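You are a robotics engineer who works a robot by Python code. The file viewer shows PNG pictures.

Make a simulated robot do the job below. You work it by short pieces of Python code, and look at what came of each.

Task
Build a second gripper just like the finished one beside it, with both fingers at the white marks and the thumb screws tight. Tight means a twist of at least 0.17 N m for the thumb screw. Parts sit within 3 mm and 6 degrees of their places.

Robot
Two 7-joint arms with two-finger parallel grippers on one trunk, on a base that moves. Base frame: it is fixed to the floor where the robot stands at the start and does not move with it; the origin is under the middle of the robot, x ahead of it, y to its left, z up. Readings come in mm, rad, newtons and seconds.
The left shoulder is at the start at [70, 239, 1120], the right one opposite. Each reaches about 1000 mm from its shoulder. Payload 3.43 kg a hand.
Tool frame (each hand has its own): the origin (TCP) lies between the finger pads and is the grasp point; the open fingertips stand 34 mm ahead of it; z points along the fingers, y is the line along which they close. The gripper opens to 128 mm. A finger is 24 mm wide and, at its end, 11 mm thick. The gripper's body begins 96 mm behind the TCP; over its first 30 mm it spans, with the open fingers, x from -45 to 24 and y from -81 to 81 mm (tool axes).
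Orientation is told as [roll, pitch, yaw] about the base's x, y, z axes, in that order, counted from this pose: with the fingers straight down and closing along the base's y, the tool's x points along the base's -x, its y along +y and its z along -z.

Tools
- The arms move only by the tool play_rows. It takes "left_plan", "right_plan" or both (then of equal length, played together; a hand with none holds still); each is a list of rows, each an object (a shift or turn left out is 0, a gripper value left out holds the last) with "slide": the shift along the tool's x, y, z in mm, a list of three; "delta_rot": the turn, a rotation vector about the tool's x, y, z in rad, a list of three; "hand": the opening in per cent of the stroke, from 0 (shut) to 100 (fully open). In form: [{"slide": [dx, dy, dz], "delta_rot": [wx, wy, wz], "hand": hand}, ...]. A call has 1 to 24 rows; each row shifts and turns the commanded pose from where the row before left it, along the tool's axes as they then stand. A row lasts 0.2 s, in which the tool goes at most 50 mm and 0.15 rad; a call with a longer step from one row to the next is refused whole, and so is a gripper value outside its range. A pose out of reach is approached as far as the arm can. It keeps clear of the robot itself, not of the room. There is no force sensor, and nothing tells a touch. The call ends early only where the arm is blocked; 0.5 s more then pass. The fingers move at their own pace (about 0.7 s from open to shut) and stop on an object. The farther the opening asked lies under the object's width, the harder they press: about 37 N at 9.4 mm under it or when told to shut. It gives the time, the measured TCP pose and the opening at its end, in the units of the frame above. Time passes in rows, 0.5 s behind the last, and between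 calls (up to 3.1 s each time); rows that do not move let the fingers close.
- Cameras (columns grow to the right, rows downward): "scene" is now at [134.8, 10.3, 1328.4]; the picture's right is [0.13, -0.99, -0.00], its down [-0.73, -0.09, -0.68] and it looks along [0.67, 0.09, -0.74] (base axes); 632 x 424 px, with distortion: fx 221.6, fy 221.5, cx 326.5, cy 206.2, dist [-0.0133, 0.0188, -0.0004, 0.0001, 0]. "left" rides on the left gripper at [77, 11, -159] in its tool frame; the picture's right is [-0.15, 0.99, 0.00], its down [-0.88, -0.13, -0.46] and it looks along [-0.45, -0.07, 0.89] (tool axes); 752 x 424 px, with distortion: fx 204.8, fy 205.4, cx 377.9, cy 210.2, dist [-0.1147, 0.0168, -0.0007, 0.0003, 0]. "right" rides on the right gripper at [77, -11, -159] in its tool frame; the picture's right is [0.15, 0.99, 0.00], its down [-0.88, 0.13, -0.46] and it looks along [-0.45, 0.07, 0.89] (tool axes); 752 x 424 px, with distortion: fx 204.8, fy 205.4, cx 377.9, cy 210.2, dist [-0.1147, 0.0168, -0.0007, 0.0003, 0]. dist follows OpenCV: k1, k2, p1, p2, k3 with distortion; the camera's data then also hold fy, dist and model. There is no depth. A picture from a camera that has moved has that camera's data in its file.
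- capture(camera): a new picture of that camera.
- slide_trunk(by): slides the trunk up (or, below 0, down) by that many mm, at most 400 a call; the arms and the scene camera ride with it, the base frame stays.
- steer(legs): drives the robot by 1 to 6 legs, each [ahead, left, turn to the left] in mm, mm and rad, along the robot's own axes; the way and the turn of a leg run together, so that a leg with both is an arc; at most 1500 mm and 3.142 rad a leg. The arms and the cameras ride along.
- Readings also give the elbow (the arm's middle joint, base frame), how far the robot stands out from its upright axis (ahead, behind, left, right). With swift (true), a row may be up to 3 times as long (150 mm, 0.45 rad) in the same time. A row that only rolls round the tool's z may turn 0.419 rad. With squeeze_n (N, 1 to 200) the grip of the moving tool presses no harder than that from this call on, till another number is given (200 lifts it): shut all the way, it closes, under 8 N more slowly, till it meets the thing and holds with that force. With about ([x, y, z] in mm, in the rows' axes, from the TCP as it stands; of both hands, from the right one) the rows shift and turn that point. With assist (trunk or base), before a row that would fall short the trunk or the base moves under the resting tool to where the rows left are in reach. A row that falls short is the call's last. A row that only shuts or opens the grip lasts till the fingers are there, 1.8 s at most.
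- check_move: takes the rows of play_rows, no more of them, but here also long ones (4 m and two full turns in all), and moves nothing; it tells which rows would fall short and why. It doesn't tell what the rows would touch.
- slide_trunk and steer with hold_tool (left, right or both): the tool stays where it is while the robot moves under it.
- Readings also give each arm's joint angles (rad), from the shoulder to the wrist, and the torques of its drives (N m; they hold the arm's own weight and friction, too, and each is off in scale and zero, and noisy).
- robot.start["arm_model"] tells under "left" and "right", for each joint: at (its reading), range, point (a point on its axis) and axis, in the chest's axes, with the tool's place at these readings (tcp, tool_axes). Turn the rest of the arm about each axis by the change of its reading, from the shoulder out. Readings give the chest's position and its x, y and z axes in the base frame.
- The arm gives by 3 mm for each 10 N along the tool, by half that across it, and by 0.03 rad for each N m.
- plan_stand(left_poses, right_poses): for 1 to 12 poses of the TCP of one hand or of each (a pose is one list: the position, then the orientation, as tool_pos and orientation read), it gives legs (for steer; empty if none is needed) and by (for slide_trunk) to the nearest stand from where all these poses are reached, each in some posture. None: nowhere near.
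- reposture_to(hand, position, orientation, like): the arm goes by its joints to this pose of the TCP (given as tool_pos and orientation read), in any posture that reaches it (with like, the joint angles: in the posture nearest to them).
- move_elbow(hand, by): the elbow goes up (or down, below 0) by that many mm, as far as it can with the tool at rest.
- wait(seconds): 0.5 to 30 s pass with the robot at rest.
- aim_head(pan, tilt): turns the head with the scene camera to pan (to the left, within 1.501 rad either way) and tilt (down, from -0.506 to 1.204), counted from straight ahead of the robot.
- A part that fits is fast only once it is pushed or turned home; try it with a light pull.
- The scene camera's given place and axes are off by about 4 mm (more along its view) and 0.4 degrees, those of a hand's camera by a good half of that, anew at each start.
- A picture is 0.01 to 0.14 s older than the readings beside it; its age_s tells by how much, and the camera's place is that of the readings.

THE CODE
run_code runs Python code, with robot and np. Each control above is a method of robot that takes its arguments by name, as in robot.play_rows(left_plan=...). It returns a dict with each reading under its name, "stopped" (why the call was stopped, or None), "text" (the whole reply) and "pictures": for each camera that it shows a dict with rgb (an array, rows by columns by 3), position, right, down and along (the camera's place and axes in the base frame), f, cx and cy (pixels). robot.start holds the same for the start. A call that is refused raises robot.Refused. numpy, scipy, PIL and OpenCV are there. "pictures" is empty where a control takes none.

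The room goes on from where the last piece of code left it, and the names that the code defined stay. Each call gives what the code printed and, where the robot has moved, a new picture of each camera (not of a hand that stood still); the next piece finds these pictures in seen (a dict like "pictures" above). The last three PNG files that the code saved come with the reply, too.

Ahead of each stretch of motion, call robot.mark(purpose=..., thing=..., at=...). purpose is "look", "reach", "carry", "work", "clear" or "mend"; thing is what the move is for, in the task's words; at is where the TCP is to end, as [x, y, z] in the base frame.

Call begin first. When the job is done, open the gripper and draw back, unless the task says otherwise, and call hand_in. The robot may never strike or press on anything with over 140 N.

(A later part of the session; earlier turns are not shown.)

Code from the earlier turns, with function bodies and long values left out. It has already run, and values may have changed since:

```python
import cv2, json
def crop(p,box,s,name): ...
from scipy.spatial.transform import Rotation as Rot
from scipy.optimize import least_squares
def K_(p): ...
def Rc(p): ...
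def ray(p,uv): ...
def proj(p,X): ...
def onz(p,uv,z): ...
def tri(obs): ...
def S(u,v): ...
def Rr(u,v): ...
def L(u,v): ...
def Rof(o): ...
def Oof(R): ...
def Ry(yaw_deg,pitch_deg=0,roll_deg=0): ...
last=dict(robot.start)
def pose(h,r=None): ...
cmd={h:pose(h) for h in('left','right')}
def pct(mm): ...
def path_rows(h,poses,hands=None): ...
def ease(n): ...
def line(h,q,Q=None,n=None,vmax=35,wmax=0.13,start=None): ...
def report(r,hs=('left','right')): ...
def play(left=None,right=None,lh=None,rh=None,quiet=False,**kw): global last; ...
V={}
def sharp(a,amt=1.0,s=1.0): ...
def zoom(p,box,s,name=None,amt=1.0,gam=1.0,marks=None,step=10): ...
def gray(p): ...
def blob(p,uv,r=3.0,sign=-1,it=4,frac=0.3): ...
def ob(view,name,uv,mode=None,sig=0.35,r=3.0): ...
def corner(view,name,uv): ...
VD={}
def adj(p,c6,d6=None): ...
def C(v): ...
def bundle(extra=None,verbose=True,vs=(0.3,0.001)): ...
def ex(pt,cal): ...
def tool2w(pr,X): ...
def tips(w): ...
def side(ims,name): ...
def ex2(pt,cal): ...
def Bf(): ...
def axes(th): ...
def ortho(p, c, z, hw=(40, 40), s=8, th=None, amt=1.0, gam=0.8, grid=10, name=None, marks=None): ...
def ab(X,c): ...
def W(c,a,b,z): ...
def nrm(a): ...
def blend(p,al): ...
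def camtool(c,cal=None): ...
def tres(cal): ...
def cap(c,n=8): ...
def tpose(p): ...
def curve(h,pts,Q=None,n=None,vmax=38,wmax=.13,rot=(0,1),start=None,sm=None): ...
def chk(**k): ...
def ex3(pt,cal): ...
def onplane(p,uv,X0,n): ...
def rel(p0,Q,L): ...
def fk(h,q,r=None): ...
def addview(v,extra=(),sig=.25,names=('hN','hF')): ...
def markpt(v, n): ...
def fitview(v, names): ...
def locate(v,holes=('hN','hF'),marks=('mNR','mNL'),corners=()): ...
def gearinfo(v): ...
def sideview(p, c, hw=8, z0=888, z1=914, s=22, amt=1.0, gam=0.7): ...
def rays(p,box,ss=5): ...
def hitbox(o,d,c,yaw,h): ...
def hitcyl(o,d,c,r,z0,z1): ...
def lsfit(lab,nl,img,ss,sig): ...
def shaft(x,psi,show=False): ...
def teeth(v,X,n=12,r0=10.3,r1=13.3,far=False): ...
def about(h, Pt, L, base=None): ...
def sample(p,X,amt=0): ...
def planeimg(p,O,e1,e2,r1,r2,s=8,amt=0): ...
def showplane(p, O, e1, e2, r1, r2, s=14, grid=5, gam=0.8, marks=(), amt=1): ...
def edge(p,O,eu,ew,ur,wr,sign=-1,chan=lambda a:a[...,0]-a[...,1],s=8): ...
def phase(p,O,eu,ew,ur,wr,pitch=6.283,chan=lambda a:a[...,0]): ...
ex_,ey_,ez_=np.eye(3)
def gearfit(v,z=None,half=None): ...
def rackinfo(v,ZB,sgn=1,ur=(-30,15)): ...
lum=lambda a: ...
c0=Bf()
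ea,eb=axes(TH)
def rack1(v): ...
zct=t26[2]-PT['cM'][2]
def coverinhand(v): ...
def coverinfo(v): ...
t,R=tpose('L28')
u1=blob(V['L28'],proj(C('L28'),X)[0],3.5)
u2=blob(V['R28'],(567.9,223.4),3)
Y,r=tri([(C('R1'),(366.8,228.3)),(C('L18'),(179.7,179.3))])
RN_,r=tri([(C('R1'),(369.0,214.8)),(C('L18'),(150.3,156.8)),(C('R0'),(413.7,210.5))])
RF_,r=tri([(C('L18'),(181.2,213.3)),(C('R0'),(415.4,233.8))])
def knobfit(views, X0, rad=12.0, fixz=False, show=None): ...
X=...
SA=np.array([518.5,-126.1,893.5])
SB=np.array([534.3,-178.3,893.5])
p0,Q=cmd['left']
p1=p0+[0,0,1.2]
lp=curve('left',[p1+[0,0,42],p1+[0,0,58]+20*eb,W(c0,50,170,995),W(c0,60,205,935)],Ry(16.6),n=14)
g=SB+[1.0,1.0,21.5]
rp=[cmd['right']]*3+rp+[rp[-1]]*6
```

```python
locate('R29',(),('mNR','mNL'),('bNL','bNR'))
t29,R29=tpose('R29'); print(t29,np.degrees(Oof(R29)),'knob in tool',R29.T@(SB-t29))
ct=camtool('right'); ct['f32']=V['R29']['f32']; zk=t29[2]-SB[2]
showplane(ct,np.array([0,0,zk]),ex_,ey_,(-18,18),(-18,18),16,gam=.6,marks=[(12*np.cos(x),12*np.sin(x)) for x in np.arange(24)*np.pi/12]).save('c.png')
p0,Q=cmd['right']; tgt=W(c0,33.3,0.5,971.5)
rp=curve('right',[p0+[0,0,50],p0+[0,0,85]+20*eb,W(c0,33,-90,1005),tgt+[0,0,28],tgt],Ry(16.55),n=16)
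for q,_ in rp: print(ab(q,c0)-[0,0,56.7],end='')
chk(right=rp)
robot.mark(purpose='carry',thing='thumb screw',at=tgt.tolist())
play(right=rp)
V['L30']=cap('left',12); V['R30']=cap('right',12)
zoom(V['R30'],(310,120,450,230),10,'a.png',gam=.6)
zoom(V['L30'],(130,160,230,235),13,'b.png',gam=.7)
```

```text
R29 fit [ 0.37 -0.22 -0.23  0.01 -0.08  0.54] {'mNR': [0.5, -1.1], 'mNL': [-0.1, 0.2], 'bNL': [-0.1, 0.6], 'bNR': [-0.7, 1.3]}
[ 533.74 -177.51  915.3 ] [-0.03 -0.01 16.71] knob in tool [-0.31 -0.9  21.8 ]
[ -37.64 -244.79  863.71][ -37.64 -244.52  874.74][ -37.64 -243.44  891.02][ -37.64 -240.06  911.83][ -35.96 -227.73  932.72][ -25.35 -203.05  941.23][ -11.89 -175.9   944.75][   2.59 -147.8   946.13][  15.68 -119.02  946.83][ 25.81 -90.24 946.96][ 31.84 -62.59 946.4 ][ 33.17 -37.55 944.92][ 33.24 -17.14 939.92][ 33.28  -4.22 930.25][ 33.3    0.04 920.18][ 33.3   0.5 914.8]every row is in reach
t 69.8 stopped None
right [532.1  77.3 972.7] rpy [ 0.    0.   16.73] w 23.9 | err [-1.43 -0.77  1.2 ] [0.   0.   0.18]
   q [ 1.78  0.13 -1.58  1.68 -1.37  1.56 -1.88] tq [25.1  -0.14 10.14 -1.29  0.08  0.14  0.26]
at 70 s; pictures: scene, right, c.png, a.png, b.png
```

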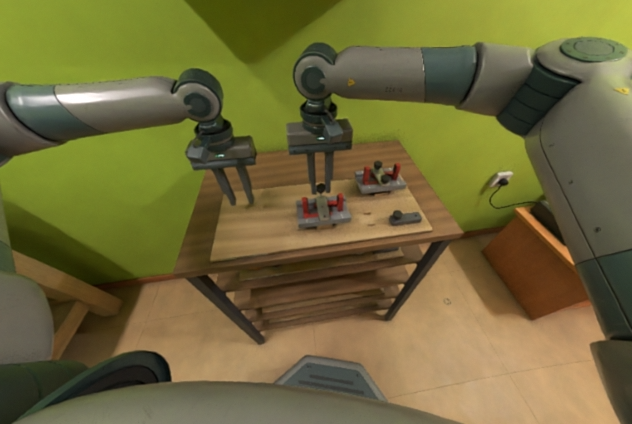

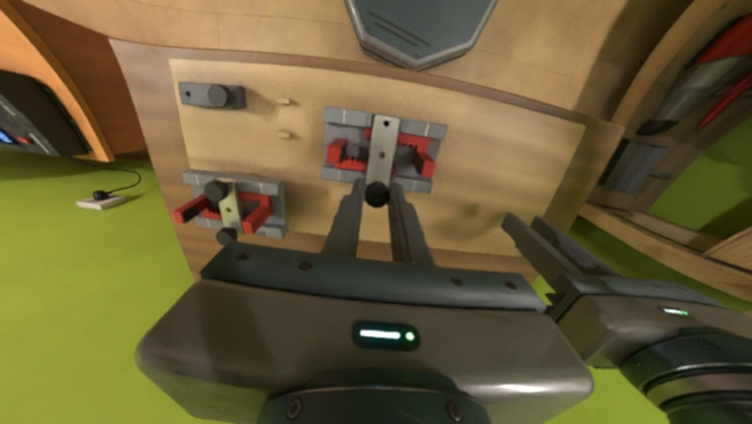

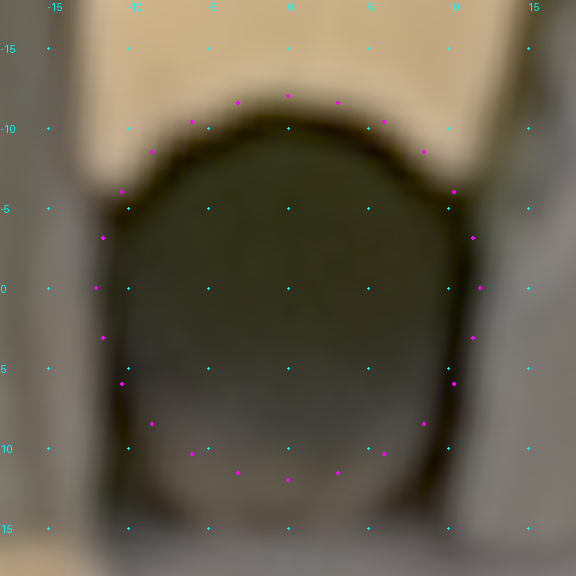

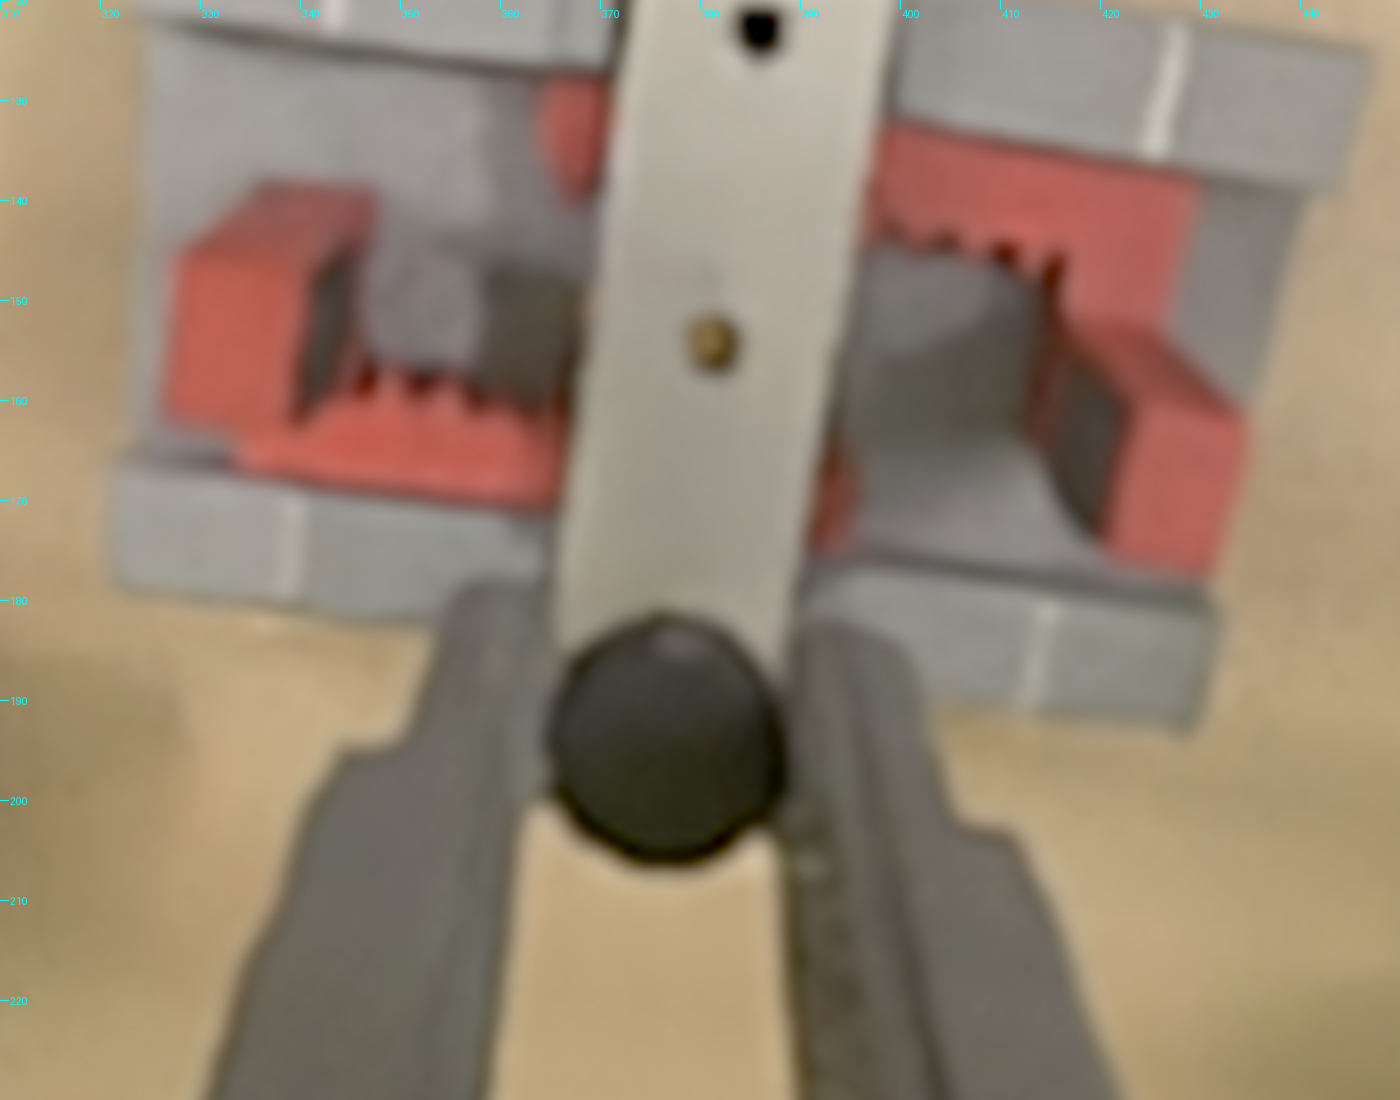

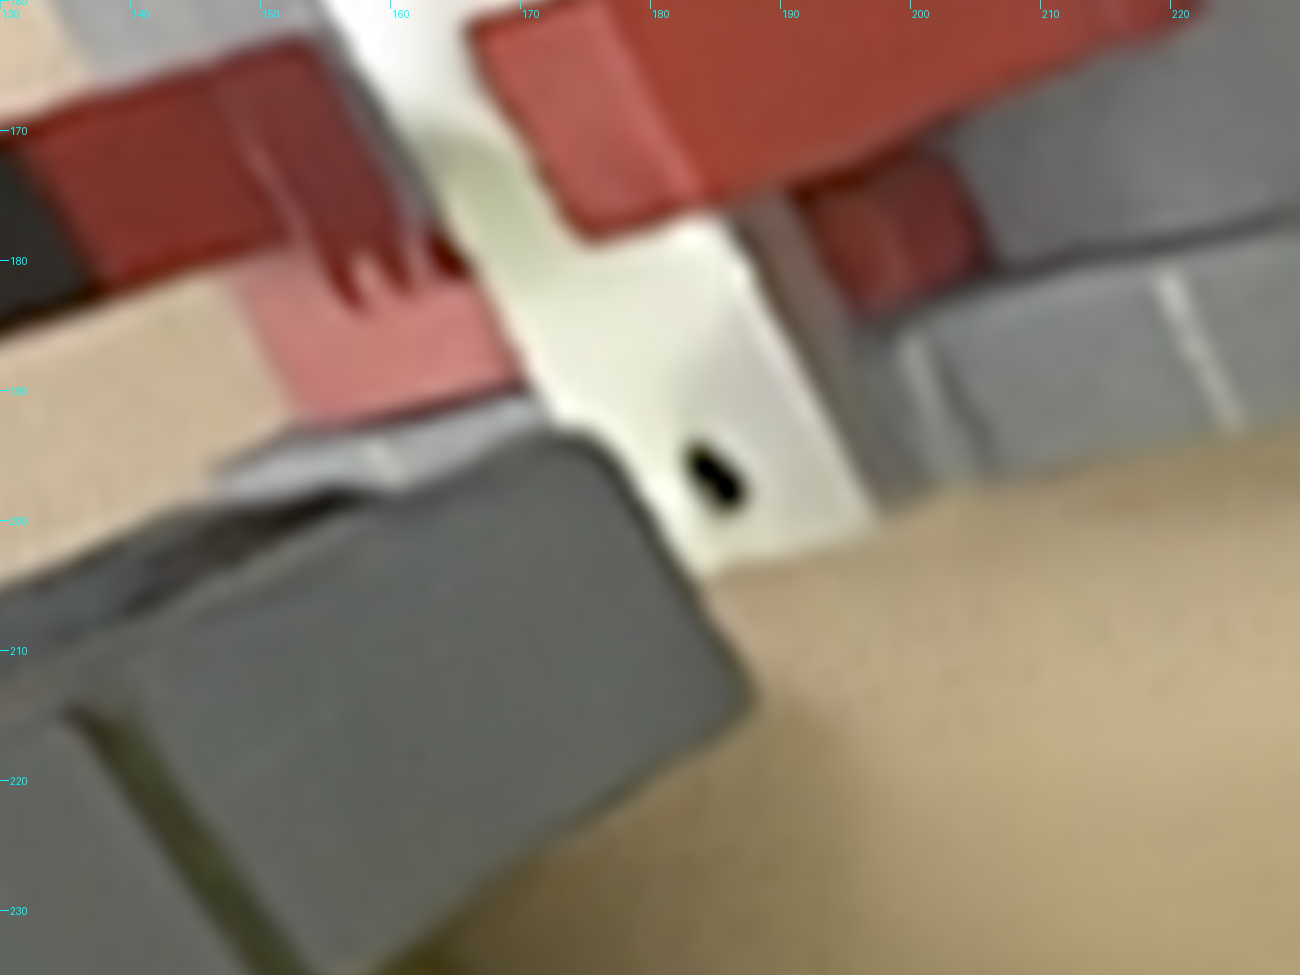

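```python
V['S30']=cap('scene',16)
locate('R30',(),('mNR','mNL','mFR','mFL'),('bNL','bNR')); locate('L30',(),('mNR','mNL','mFL'),('bNL',)); locate('L29',(),('mNR','mNL','mFL'),('bNL',))
uN=blob(V['R30'],(385.9,123),3); uM=blob(V['R30'],(381.3,154.5),3.5)
CN,r=tri([(C('R30'),uN),(C('L30'),blob(V['L30'],(154,135.5),3.5))]); print('near hole',ab(CN,c0),r); ZC=CN[2]
print('mid',ab(onz(C('R30'),uM,ZC),c0),'far (L)',ab(onz(C('L30'),blob(V['L30'],(185,196.6),3.5),ZC),c0),ab(onz(C('L29'),blob(V['L29'],(185.7,196.5),3.5),ZC),c0))
ct=camtool('right'); ct['f32']=V['R30']['f32']
kc=[(12*np.cos(x),12*np.sin(x)) for x in np.arange(24)*np.pi/12]
showplane(ct,np.array([0,0,zk]),ex_,ey_,(-18,20),(-18,18),16,gam=.6,marks=kc).save('c.png')
t,R=tpose('R30'); print('tcp',ab(t,c0),np.degrees(Oof(R)))
ax=[t+R@[0.7,-.3,z] for z in range(22,62,4)]
zoom(V['L30'],(150,180,200,220),20,'a.png',gam=.7,marks=proj(C('L30'),ax))
zoom(V['S30'],(300,172,345,215),20,'b.png',gam=.7,marks=proj(C('S30'),ax))
```

```text
R30 fit [ 0.74  0.15 -0.09 -0.59  0.31  0.39] {'mNR': [0.0, 0.1], 'mNL': [-0.0, -0.0], 'mFR': [0.5, 0.5], 'mFL': [-0.2, -0.3], 'bNL': [-0.0, -0.0], 'bNR': [-0.7, -0.8]}
L30 fit [-0.07 -0.89 -0.   -0.96 -0.    0.12] {'mNR': [-0.0, -0.2], 'mNL': [0.0, -0.1], 'mFL': [0.1, 0.2], 'bNL': [-1.1, -0.5]}
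L29 fit [-0.15 -0.42  0.84 -0.16 -1.11  0.9 ] {'mNR': [0.1, 0.1], 'mNL': [0.1, -0.1], 'mFL': [-0.0, -0.1], 'bNL': [-0.9, -0.3]}
near hole [-32.26  -0.09 911.22] [[0.1, -0.2], [0.1, 0.2]]
mid [  0.54   0.62 911.22] far (L) [ 32.89  -0.35 911.22] [ 32.62   0.01 911.22]
tcp [ 32.28   0.12 972.09] [-0.02  0.04 16.73]
at 70 s; pictures: c.png, a.png, b.png
```

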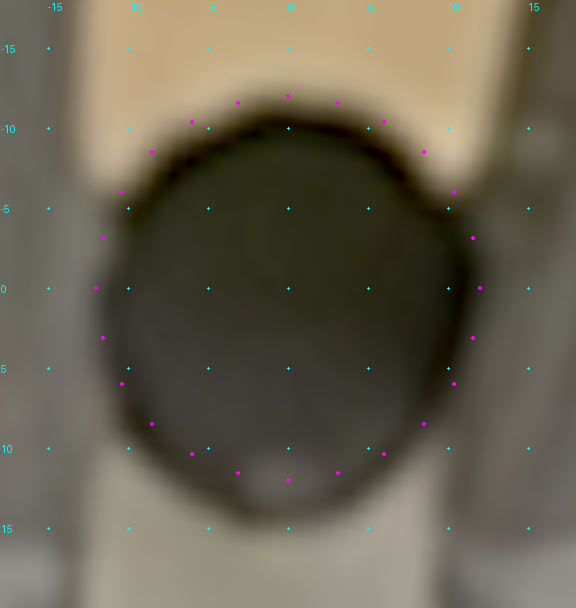

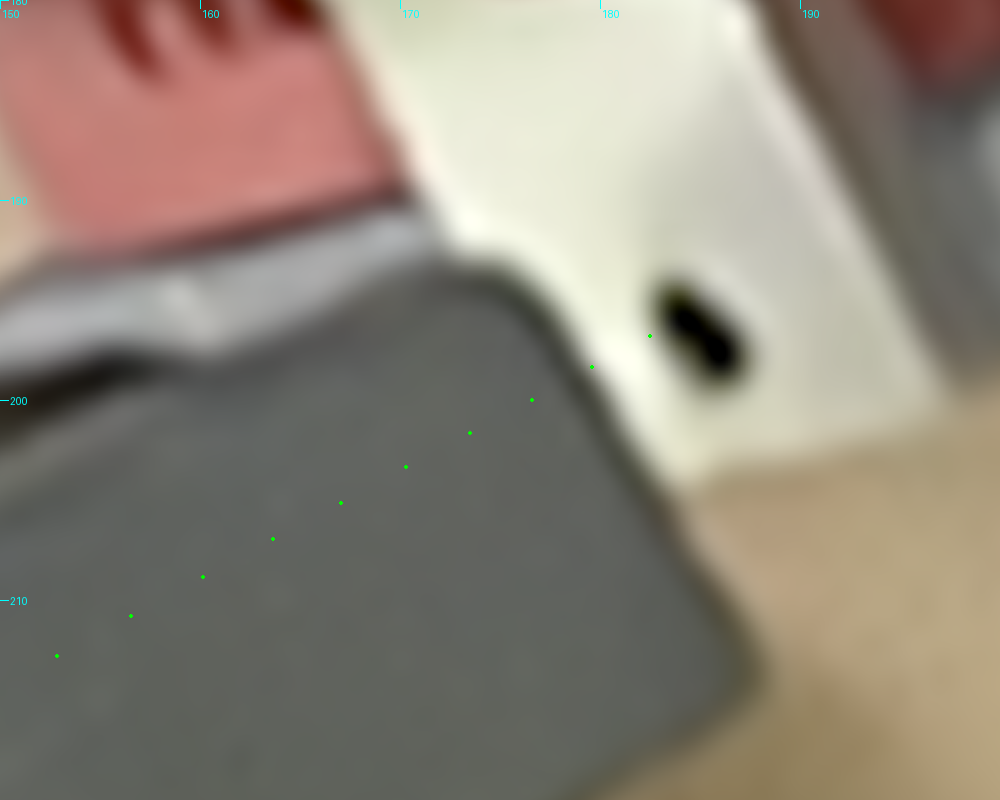

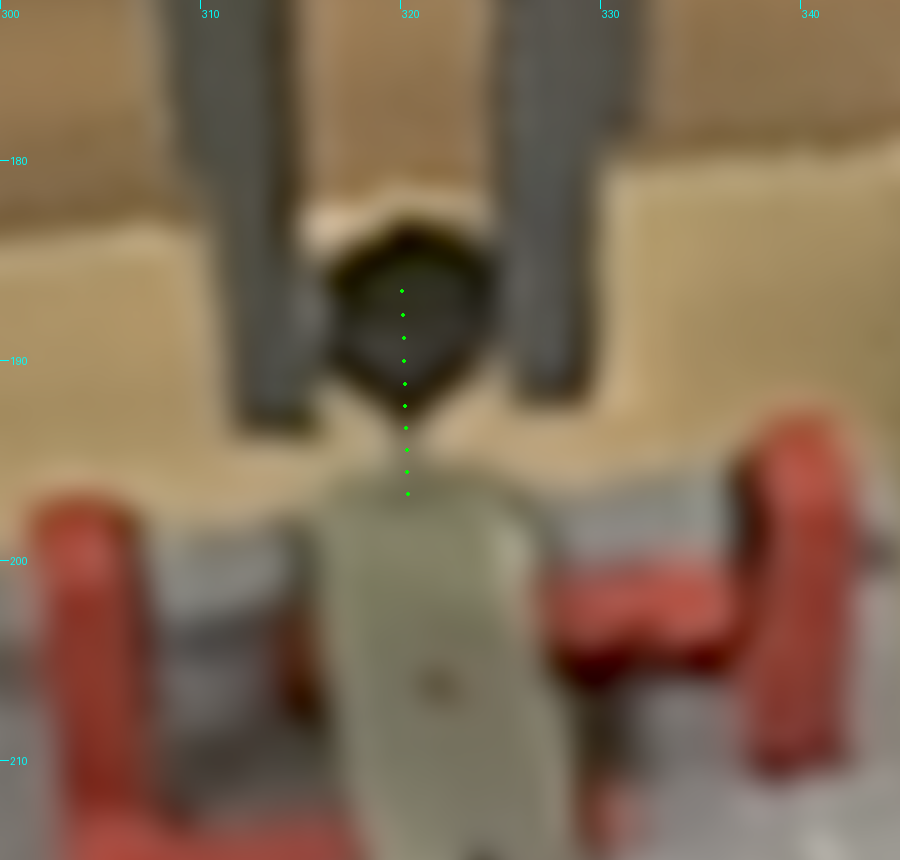

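```python
p0,Q=cmd['right']
ps=rel(p0,Q,[(.2,-.1,969.5),(.3,-.2,966),(.3,-.2,963),(.3,-.2,960.5),(.3,-.2,958.3)])
robot.mark(purpose='carry',thing='thumb screw into the far hole',at=(ps[-1][0]-[0,0,4]).tolist())
play(right=ps)
def sinfo(k,marks=('mNR','mNL','mFR','mFL')):
    v='R%d'%k; V[v]=cap('right',8); locate(v,(),marks,('bNL','bNR')); t,R=tpose(v); print('tcp',ab(t,c0),np.degrees(Oof(R)),'axis at tip',ab(t+R@[.2,0,52],c0))
    ct=camtool('right'); ct['f32']=V[v]['f32']
    return showplane(ct,np.array([0,0,zk]),ex_,ey_,(-18,20),(-18,18),16,gam=.6,marks=kc)
im=sinfo(31); V['L31']=cap('left',8)
side([im,zoom(V['L31'],(150,175,210,220),14,gam=.7)],'a.png')
```

```text
t 71.2 stopped None
right [533.7  77.9 958.5] rpy [ 0.06  0.   16.73] w 23.9 | err [-0.17 -0.06  0.2 ] [0.05 0.02 0.18]
   q [ 1.76  0.13 -1.6   1.69 -1.39  1.54 -1.87] tq [24.89  0.18  9.7  -1.43  0.02  0.03  0.12]
R31 fit [ 0.93 -0.43 -0.21 -0.81  0.52 -1.66] {'mNR': [0.2, -1.0], 'mNL': [-0.0, 0.3], 'mFR': [0.2, -0.4], 'mFL': [-0.2, 1.3], 'bNL': [-0.4, -0.4], 'bNR': [-0.5, 0.1]}
tcp [ 32.29   0.23 958.69] [ 0.04  0.08 16.63] axis at tip [ 32.01   0.27 906.69]
at 71 s; pictures: scene, right, a.png
```

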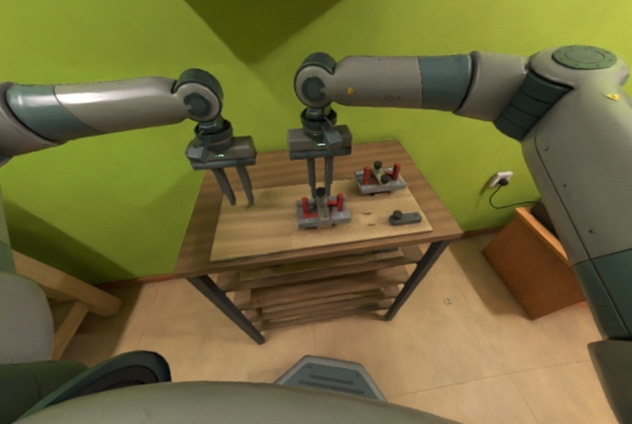

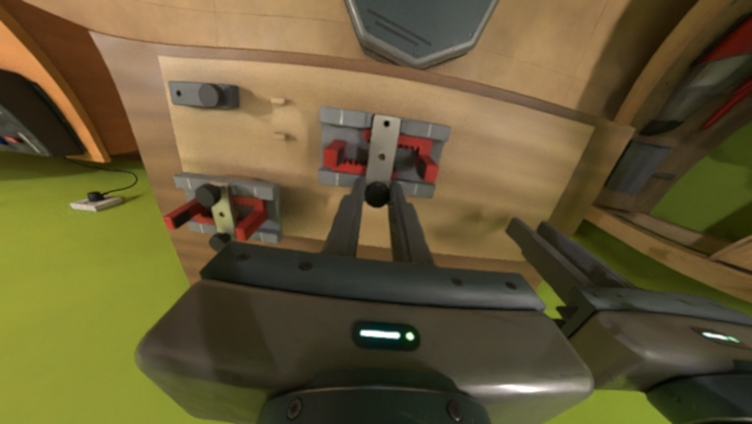

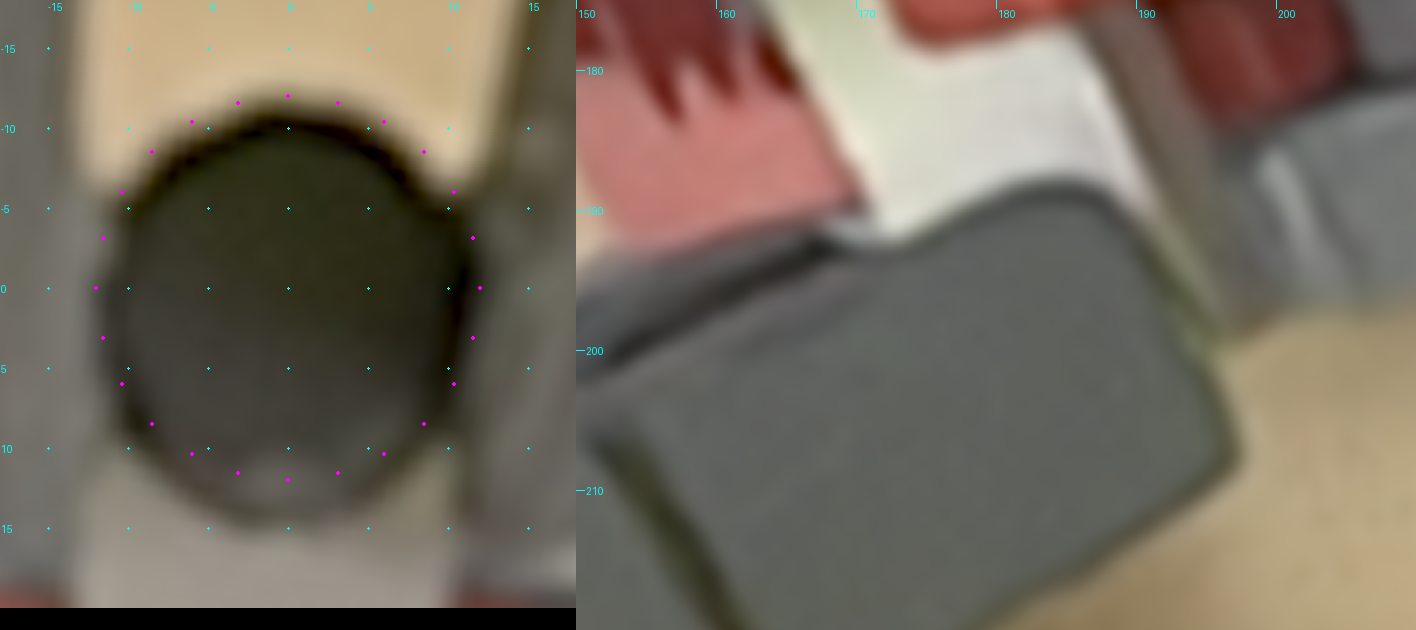

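```python
p0,Q=cmd['right']
play(right=rel(p0,Q,[(.2,-.1,956.5),(.3,-.1,954.5),(.3,-.1,953)]))
im=sinfo(32,('mNR','mNL','mFR')); im.save('a.png')
# check the full wrist stroke
def spin(h,dyaws,dzs,piv=np.array([.2,0,30.]),base=None):
    p0,Q=base or cmd[h]; X=p0+Q@piv; out=[]
    for y,dz in zip(dyaws,dzs):
        Q2=Rot.from_euler('z',y).as_matrix()@Q; out.append((X-Q2@piv+[0,0,dz],Q2))
    return out
ys=-np.linspace(0,4.75,13)[1:]
chk(right=spin('right',ys,0*ys,np.zeros(3)))
print(last['text'])
```

```text
t 72.0 stopped None
right [533.8  77.3 955.1] rpy [ 0.06  0.11 16.73] w 23.9 | err [-0.39 -0.65  2.1 ] [0.02 0.13 0.18]
   q [ 1.75  0.12 -1.6   1.69 -1.4   1.54 -1.87] tq [23.73 -1.33 10.53 -1.32  0.57 -0.1   0.17]
R32 fit [ 1.35 -0.26  0.77 -0.68  0.87 -1.54] {'mNR': [0.3, 0.1], 'mNL': [-0.1, 0.4], 'mFR': [0.1, -0.6], 'bNL': [-0.4, -0.1], 'bNR': [-0.6, -0.3]}
tcp [ 32.94   0.2  954.35] [ 0.04  0.1  16.63] axis at tip [ 32.66   0.23 902.35]
every row is in reach
clock: 72.0
left_tool_pos: [502.4, 282.1, 936.5]
left_orientation: [0.001, -0.002, 0.289]
left_grip_width: 34.0
left_joint angles: [1.707, 0.977, -1.58, 2.143, 1.684, -1.618, 1.456]
left_joint torques: [23.17, -1.64, 8.34, 0.43, 0.06, 0.02, 0.19]
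left_elbow: [336.5, 577.7, 1154.6]
right_tool_pos: [533.8, 77.3, 955.1]
right_orientation: [0.001, 0.002, 0.292]
right_grip_width: 23.9
right_joint angles: [1.752, 0.124, -1.6, 1.688, -1.395, 1.541, -1.874]
right_joint torques: [23.73, -1.33, 10.53, -1.32, 0.57, -0.1, 0.17]
right_elbow: [489.4, -258.7, 1200.4]
right joints allow a turn about the tool's z of: [5.585, -1.047]
trunk travel left (down, up): [-600.0, 340.0]
robot x, y, heading: [0.9, 1.8, -0.0]
stands out: [592.0, 299.0, 647.0, 318.0]
chest position: [3.4, 2.2, 1120.7]
chest axes: [[1.0, -0.0001, -0.0043], [0.0001, 1.0, -0.0014], [0.0043, 0.0014, 1.0]]
head pan, tilt: [0.127, 0.826]
at 72 s; pictures: scene, right, a.png
```

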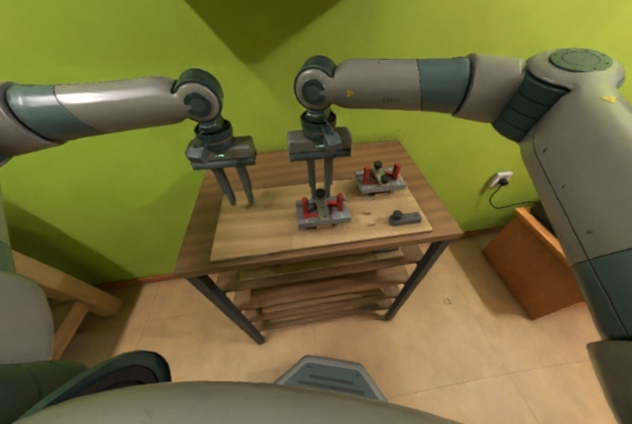

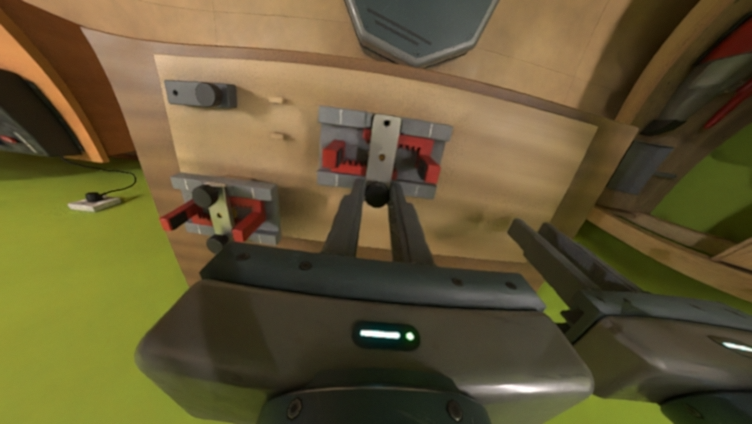

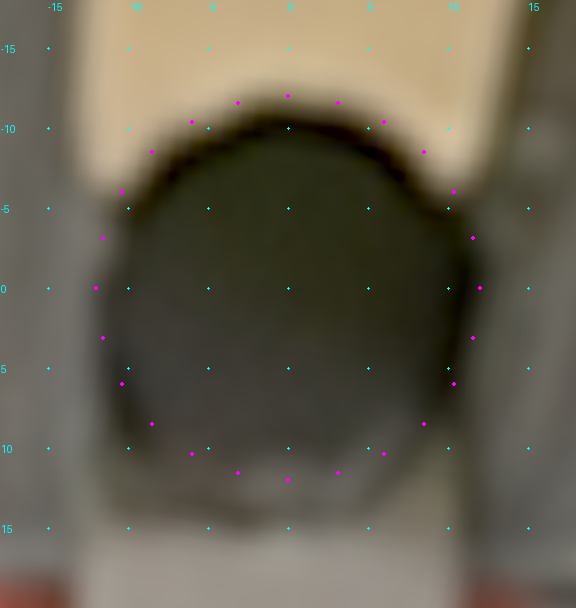

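```python
def prof(total,vmax=.41):
    n=int(np.ceil(abs(total)/vmax))+1
    if n<=2: return total*np.arange(1,3)/2
    w=np.r_[.5,np.ones(n-2),.5]; return total*np.cumsum(w)/w.sum()
PIV=np.array([.2,0,30.])
def turn(total,dz=0,hand=None,quiet=False,**kw):
    ys=prof(total); ps=spin('right',-ys,dz*ys/total,PIV)
    r=play(right=ps,rh=hand,quiet=True,**kw)
    q=r['right_joint angles']; tq=r['right_joint torques']
    if not quiet: print('turn %.2f: j7 %.2f tq7 %.2f | tq %s | tcp %s cmd z %.1f w %.1f yawerr %.2f'%(total,q[6],tq[6],np.array(tq[:6]),ab(r['right_tool_pos'],c0),cmd['right'][0][2],r['right_grip_width'],np.degrees(Rot.from_matrix(pose('right')[1]@cmd['right'][1].T).as_rotvec()[2])))
    return r
robot.mark(purpose='work',thing='far thumb screw',at=(cmd['right'][0]-[0,0,1]).tolist())
r=turn(2.0,-.5,hand=0,squeeze_n=10)
V['R33']=cap('right',8); V['L33']=cap('left',8)
zoom(V['L33'],(130,150,240,235),11,'a.png',gam=.7)
```

```text
turn 2.00: j7 0.10 tq7 0.21 | tq [22.92  0.33  8.96 -1.7   0.16 -0.46] | tcp [ 32.72  -0.65 954.8 ] cmd z 952.5 w 23.9 yawerr 0.01
at 74 s; pictures: scene, right, a.png
```

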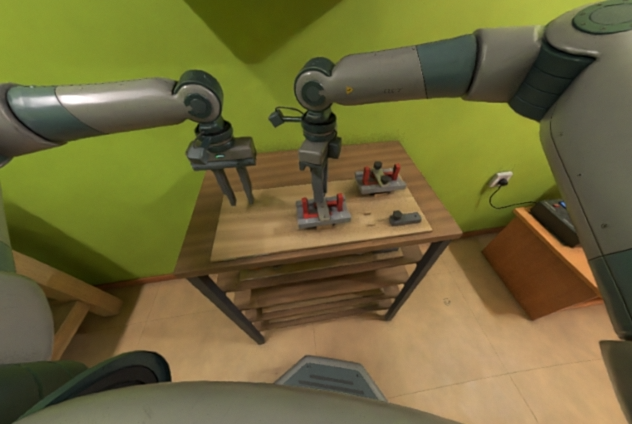

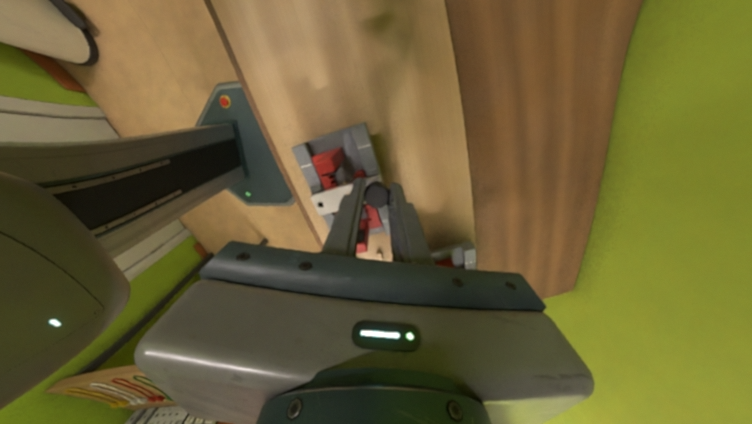

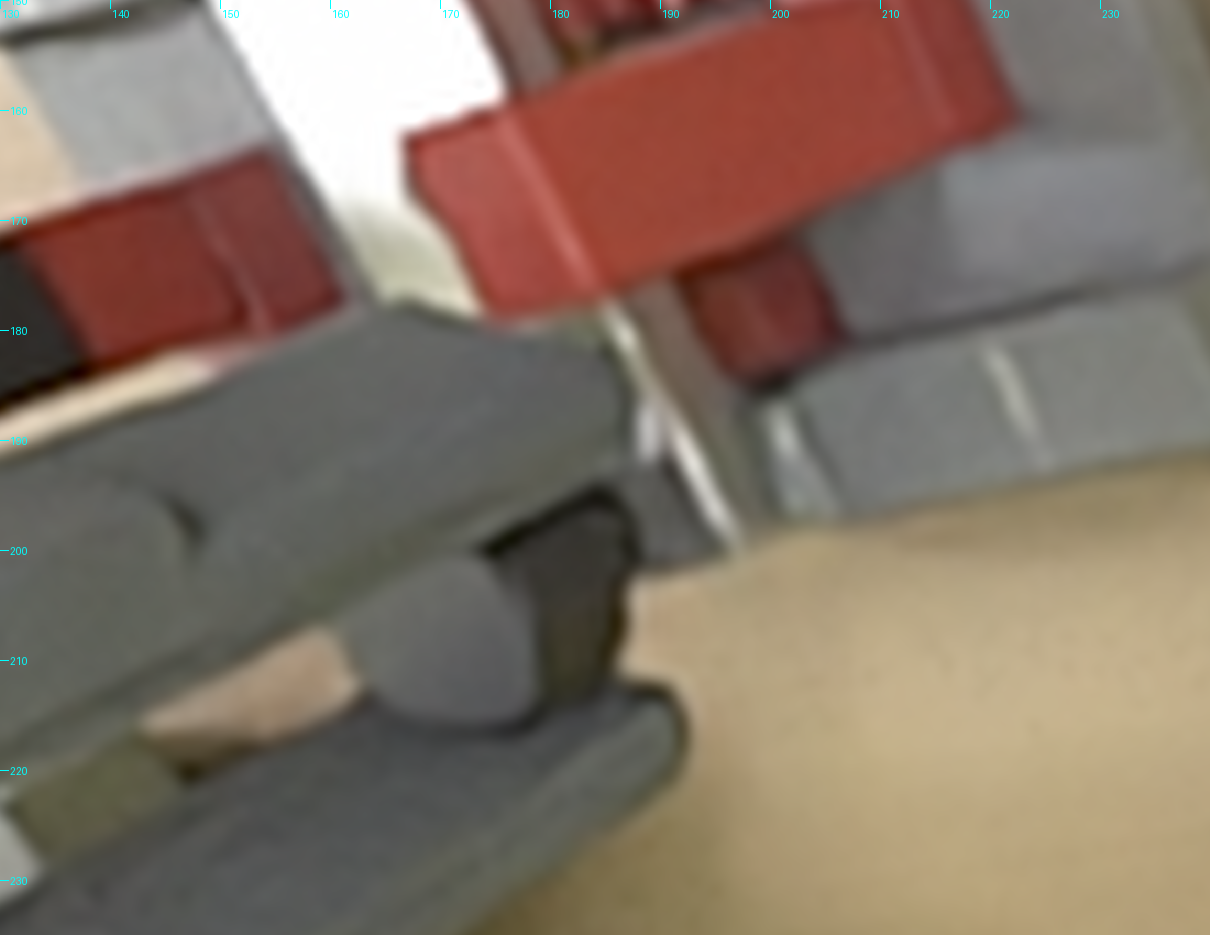

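```python
r=turn(2.75,-.5)
V['R34']=cap('right',8); V['L34']=cap('left',8)
for v in('L33','L34'): locate(v,(),('mNR','mNL','mFL'),('bNL',))
HF=W(c0,32.55,0,930); HN=W(c0,-32.45,0,930)
def kview(v,c,z=930.3):
    im=sideview(C(v),c,z0=902,z1=946,hw=18,s=14); return im
side([kview('L33',HF),kview('L34',HF),kview('L34',RN_),kview('L29',RF_)],'a.png')
```

```text
turn 2.75: j7 2.70 tq7 0.23 | tq [23.07  2.68  6.09 -3.88 -0.11  0.46] | tcp [ 31.47   1.81 953.6 ] cmd z 952.0 w 23.9 yawerr -0.12
L33 fit [ 0.54 -0.72 -0.45 -0.84  1.81 -1.29] {'mNR': [-0.5, -2.3], 'mNL': [0.3, -0.1], 'mFL': [0.5, 1.9], 'bNL': [-1.2, -0.2]}
L34 fit [ 0.16 -0.71 -0.4  -0.87  0.78 -0.76] {'mNR': [-0.2, -0.8], 'mNL': [0.2, -0.0], 'mFL': [0.2, 1.0], 'bNL': [-1.0, -0.6]}
at 76 s; pictures: scene, right
```

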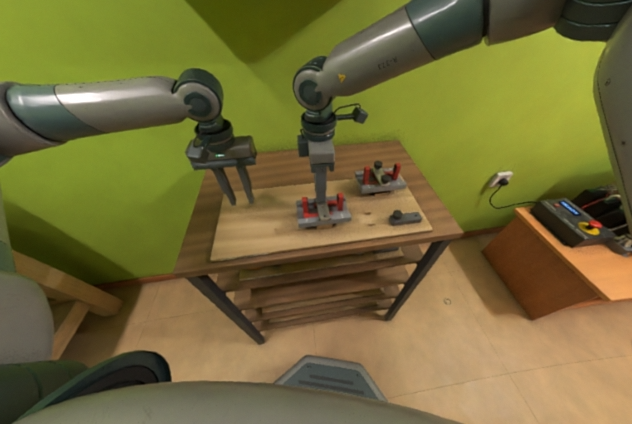

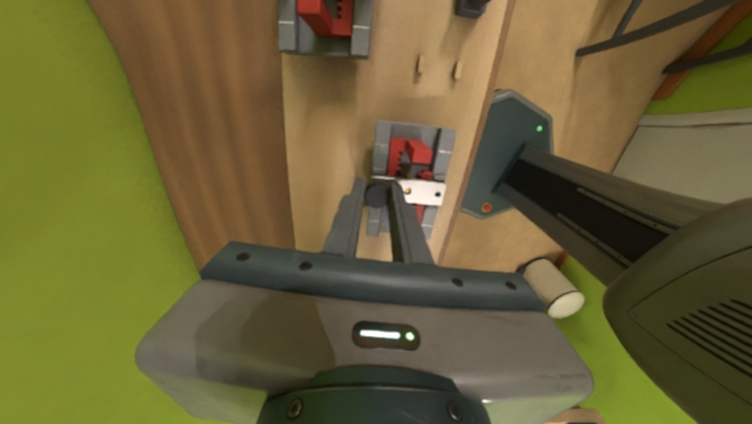

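```python
ims=[kview('L33',HF),kview('L34',HF),kview('L34',RN_)]
side(ims,'k1.png'); print([i.size for i in ims])
zoom(V['L34'],(130,150,240,235),11,'k2.png',gam=.7)
print(last['text'])
```

```text
[(504, 616), (504, 616), (504, 616)]
clock: 75.9
left_tool_pos: [502.2, 282.4, 936.5]
left_orientation: [0.001, -0.002, 0.289]
left_grip_width: 34.0
left_joint angles: [1.707, 0.976, -1.58, 2.142, 1.686, -1.618, 1.456]
left_joint torques: [23.77, -2.56, 8.5, 0.47, 0.17, -0.04, 0.25]
left_elbow: [335.6, 574.4, 1152.5]
right_tool_pos: [531.4, 78.8, 953.6]
right_orientation: [-0.004, -0.005, 1.82]
right_grip_width: 23.9
right_joint angles: [2.131, 0.021, -2.084, 1.695, -1.005, 1.075, 2.7]
right_joint torques: [23.07, 2.68, 6.09, -3.88, -0.11, 0.46, 0.23]
right_elbow: [445.2, -220.3, 1335.3]
right joints allow a turn about the tool's z of: [0.698, -5.76]
trunk travel left (down, up): [-600.0, 340.0]
robot x, y, heading: [0.9, 1.8, -0.0]
stands out: [601.0, 299.0, 647.0, 310.0]
chest position: [3.2, 2.0, 1120.1]
chest axes: [[1.0, 0.0001, -0.0037], [-0.0001, 1.0, -0.0018], [0.0037, 0.0018, 1.0]]
head pan, tilt: [0.127, 0.826]
at 76 s; pictures: k1.png, k2.png
```

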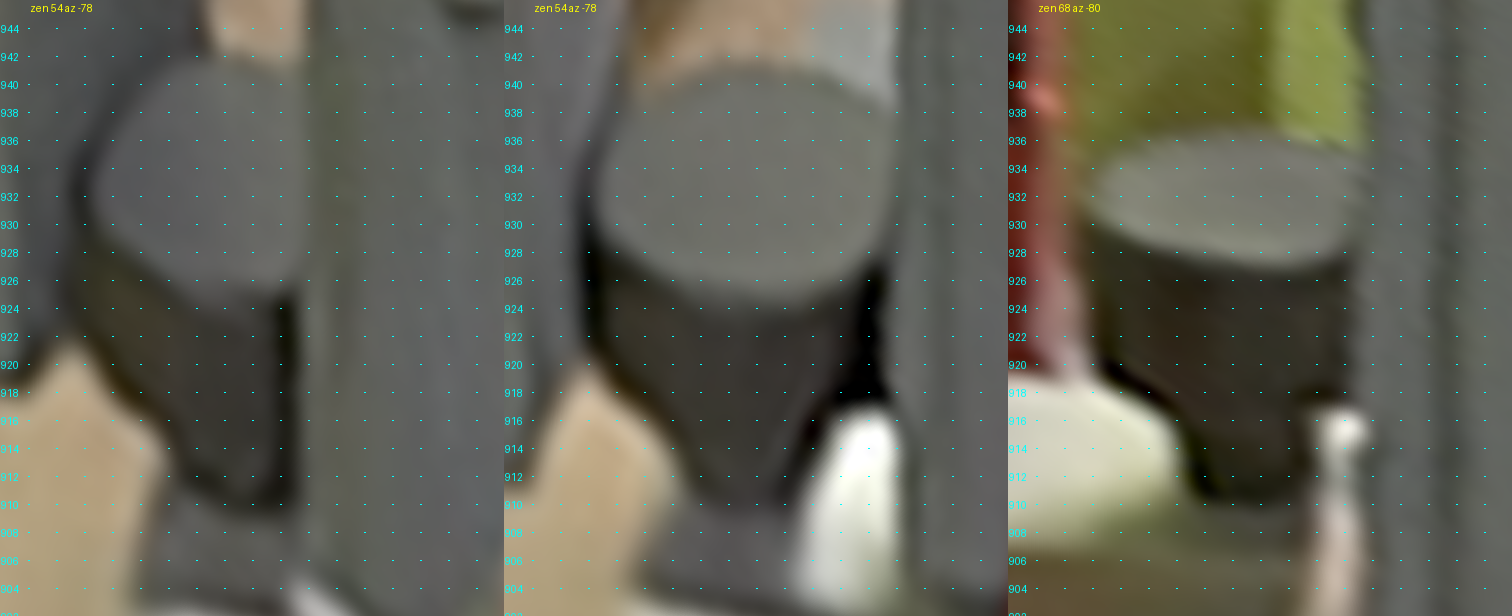

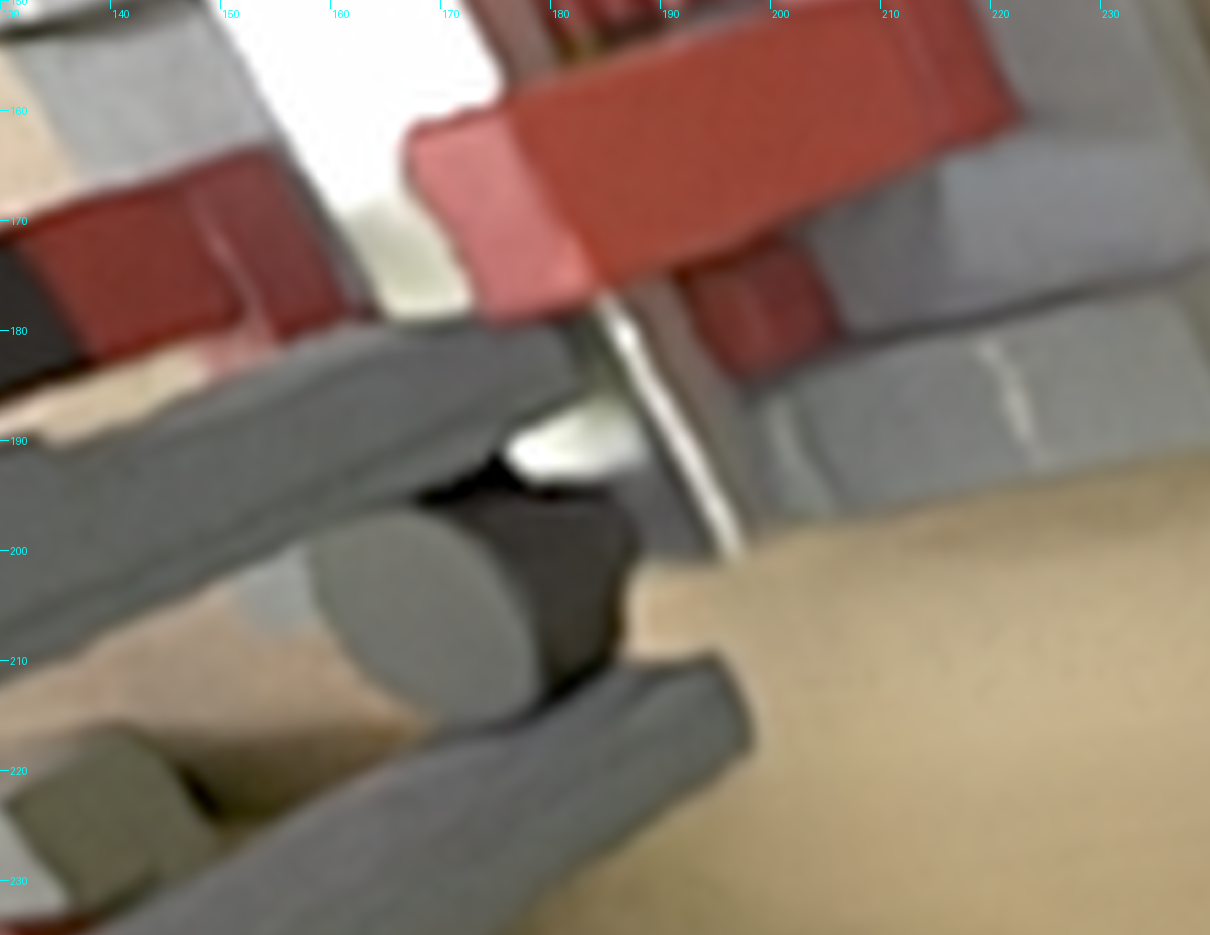

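```python
def back(total,dz=0,op=31,sq=10):
    p,Q=cmd['right']; ys=prof(total); ps=[(p,Q)]+spin('right',ys,dz*ys/total,PIV); ps+=[ps[-1]]*2
    r=play(right=ps,rh=[pct(op)]+[None]*(len(ps)-2)+[0],quiet=True,squeeze_n=sq)
    print('back %.2f: j7 %.2f tq7 %.2f w %.1f tcp %s elbow z %.0f'%(total,r['right_joint angles'][6],r['right_joint torques'][6],r['right_grip_width'],ab(r['right_tool_pos'],c0),r['right_elbow'][2])); return r
def knobz(v,c):
    p=C(v); d=np.array(c)-p['position']; d[2]=0; d/=np.linalg.norm(d); rr=np.array([d[1],-d[0],0])
    a,Z,U=planeimg(p,np.array([c[0],c[1],0]),np.array([0,0,1.]),rr,(904,948),(-4,3),10); f=np.sqrt(a.mean(1).clip(1)); z=Z[:,0]
    g=np.gradient(f.mean(1)); m=(z>918)&(z<929); w=np.clip(g*m-.4*(g*m).max(),0,None); z1=(w*z).sum()/w.sum()
    g2=np.linalg.norm(np.gradient(f,axis=0),axis=1); m=(z>z1+13)&(z<z1+21); w=np.clip(g2*m-.5*(g2*m).max(),0,None); z2=(w*z).sum()/w.sum()
    m=(z>904.5)&(z<913); w=np.clip(-g*m-.4*(-g*m).max(),0,None); z3=(w*z).sum()/w.sum()
    return np.round([z1,z2,z3],2)
def lview(k,c):
    v='L%d'%k; V[v]=cap('left',10)
    import io,contextlib
    # fixed reference: keep the pose of L29, shift by the image motion of the housing's left end
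    ref=V['L29']; g0=gray(ref)[105:200,190:255]; g1=gray(V[v])[105:200,190:255]; Wm=np.eye(2,3,dtype=np.float32)
    try: cv2.findTransformECC(g0,g1,Wm,cv2.MOTION_TRANSLATION,(3,100,1e-5),None,1)
    except Exception as e: print('ecc',e)
    sh=Wm[:,2]; p=dict(ref); p['f32']=cv2.warpAffine(V[v]['f32'],Wm,(752,424),flags=cv2.INTER_LANCZOS4|cv2.WARP_INVERSE_MAP); V[v+'r']=p; VD[v+'r']=VD['L29']
    print(v,'shift',sh,'knob near edge, far edge, collar',knobz(v+'r',c)); return kview(v+'r',c)
im0=lview(34,HF)
back(5.2,.3); r=turn(4.9,-1.2)
side([im0,lview(35,HF)],'k1.png')
```

```text
L34 shift [-0.02  0.37] knob near edge, far edge, collar [925.02 941.84 909.9 ]
back 5.20: j7 -2.32 tq7 0.17 w 24.2 tcp [ 33.52   0.99 952.6 ] elbow z 1188
turn 4.90: j7 2.44 tq7 0.26 | tq [23.89  3.71  7.98 -3.86  0.1   0.61] | tcp [ 32.62   0.42 951.8 ] cmd z 951.1 w 24.2 yawerr 0.05
L35 shift [-0.3   1.01] knob near edge, far edge, collar [923.71 941.14 909.52]
at 84 s; pictures: scene, right, k1.png
```

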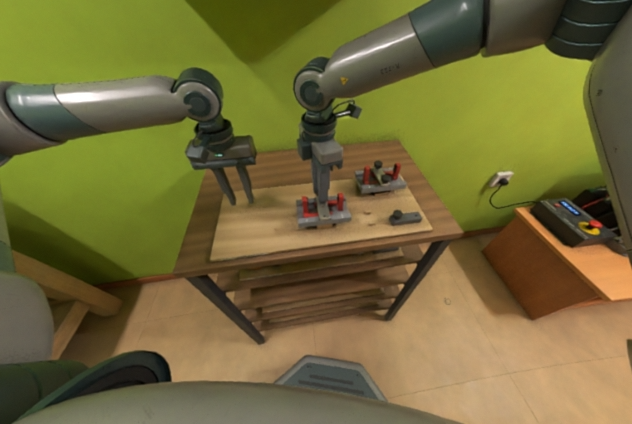

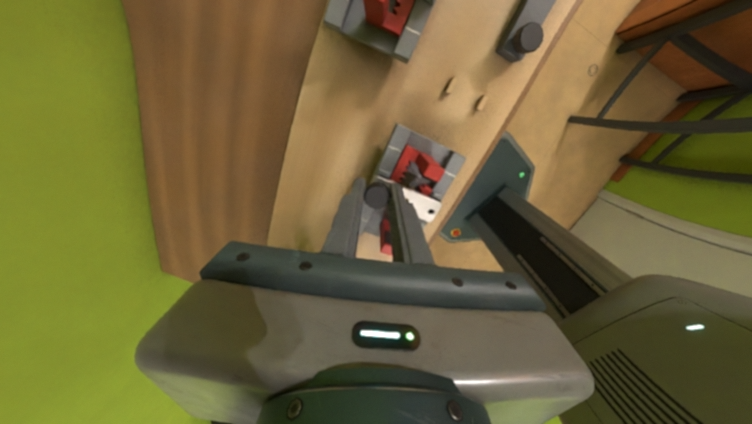

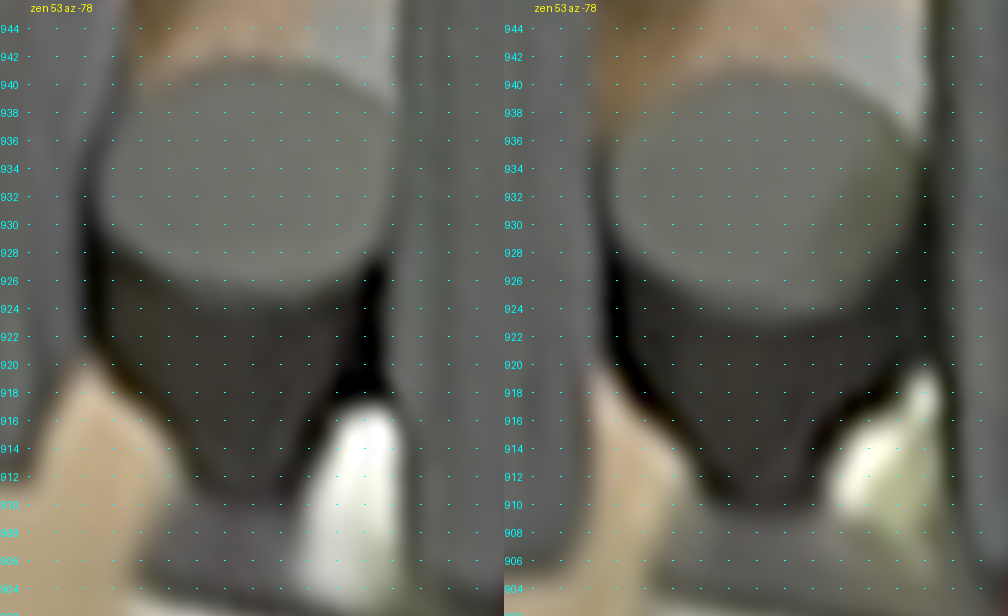

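```python
ims=[]
for i,bk in enumerate((5.1,4.7)):
    back(bk,.3); r=turn(4.7,-.9); ims.append(lview(36+i,HF))
    if r['right_joint torques'][6]>.36 or r['stopped']: break
side(ims,'k1.png')
```

```text
back 5.10: j7 -2.51 tq7 0.17 w 24.2 tcp [ 32.89  -0.07 951.3 ] elbow z 1187
turn 4.70: j7 2.08 tq7 0.30 | tq [23.58  1.91  8.44 -3.02  0.64  0.15] | tcp [ 32.11   1.51 950.2 ] cmd z 950.5 w 24.2 yawerr 0.05
L36 shift [-0.1   0.74] knob near edge, far edge, collar [922.84 940.54 909.01]
back 4.70: j7 -2.51 tq7 0.29 w 24.3 tcp [ 32.55   1.59 950.1 ] elbow z 1181
turn 4.70: j7 2.08 tq7 0.24 | tq [22.89  1.55  8.   -2.5   0.24 -0.01] | tcp [ 32.74  -0.24 949.2 ] cmd z 949.9 w 24.3 yawerr 0.11
L37 shift [0.04 1.21] knob near edge, far edge, collar [922.12 939.95 908.64]
at 99 s; pictures: scene, right, k1.png
```

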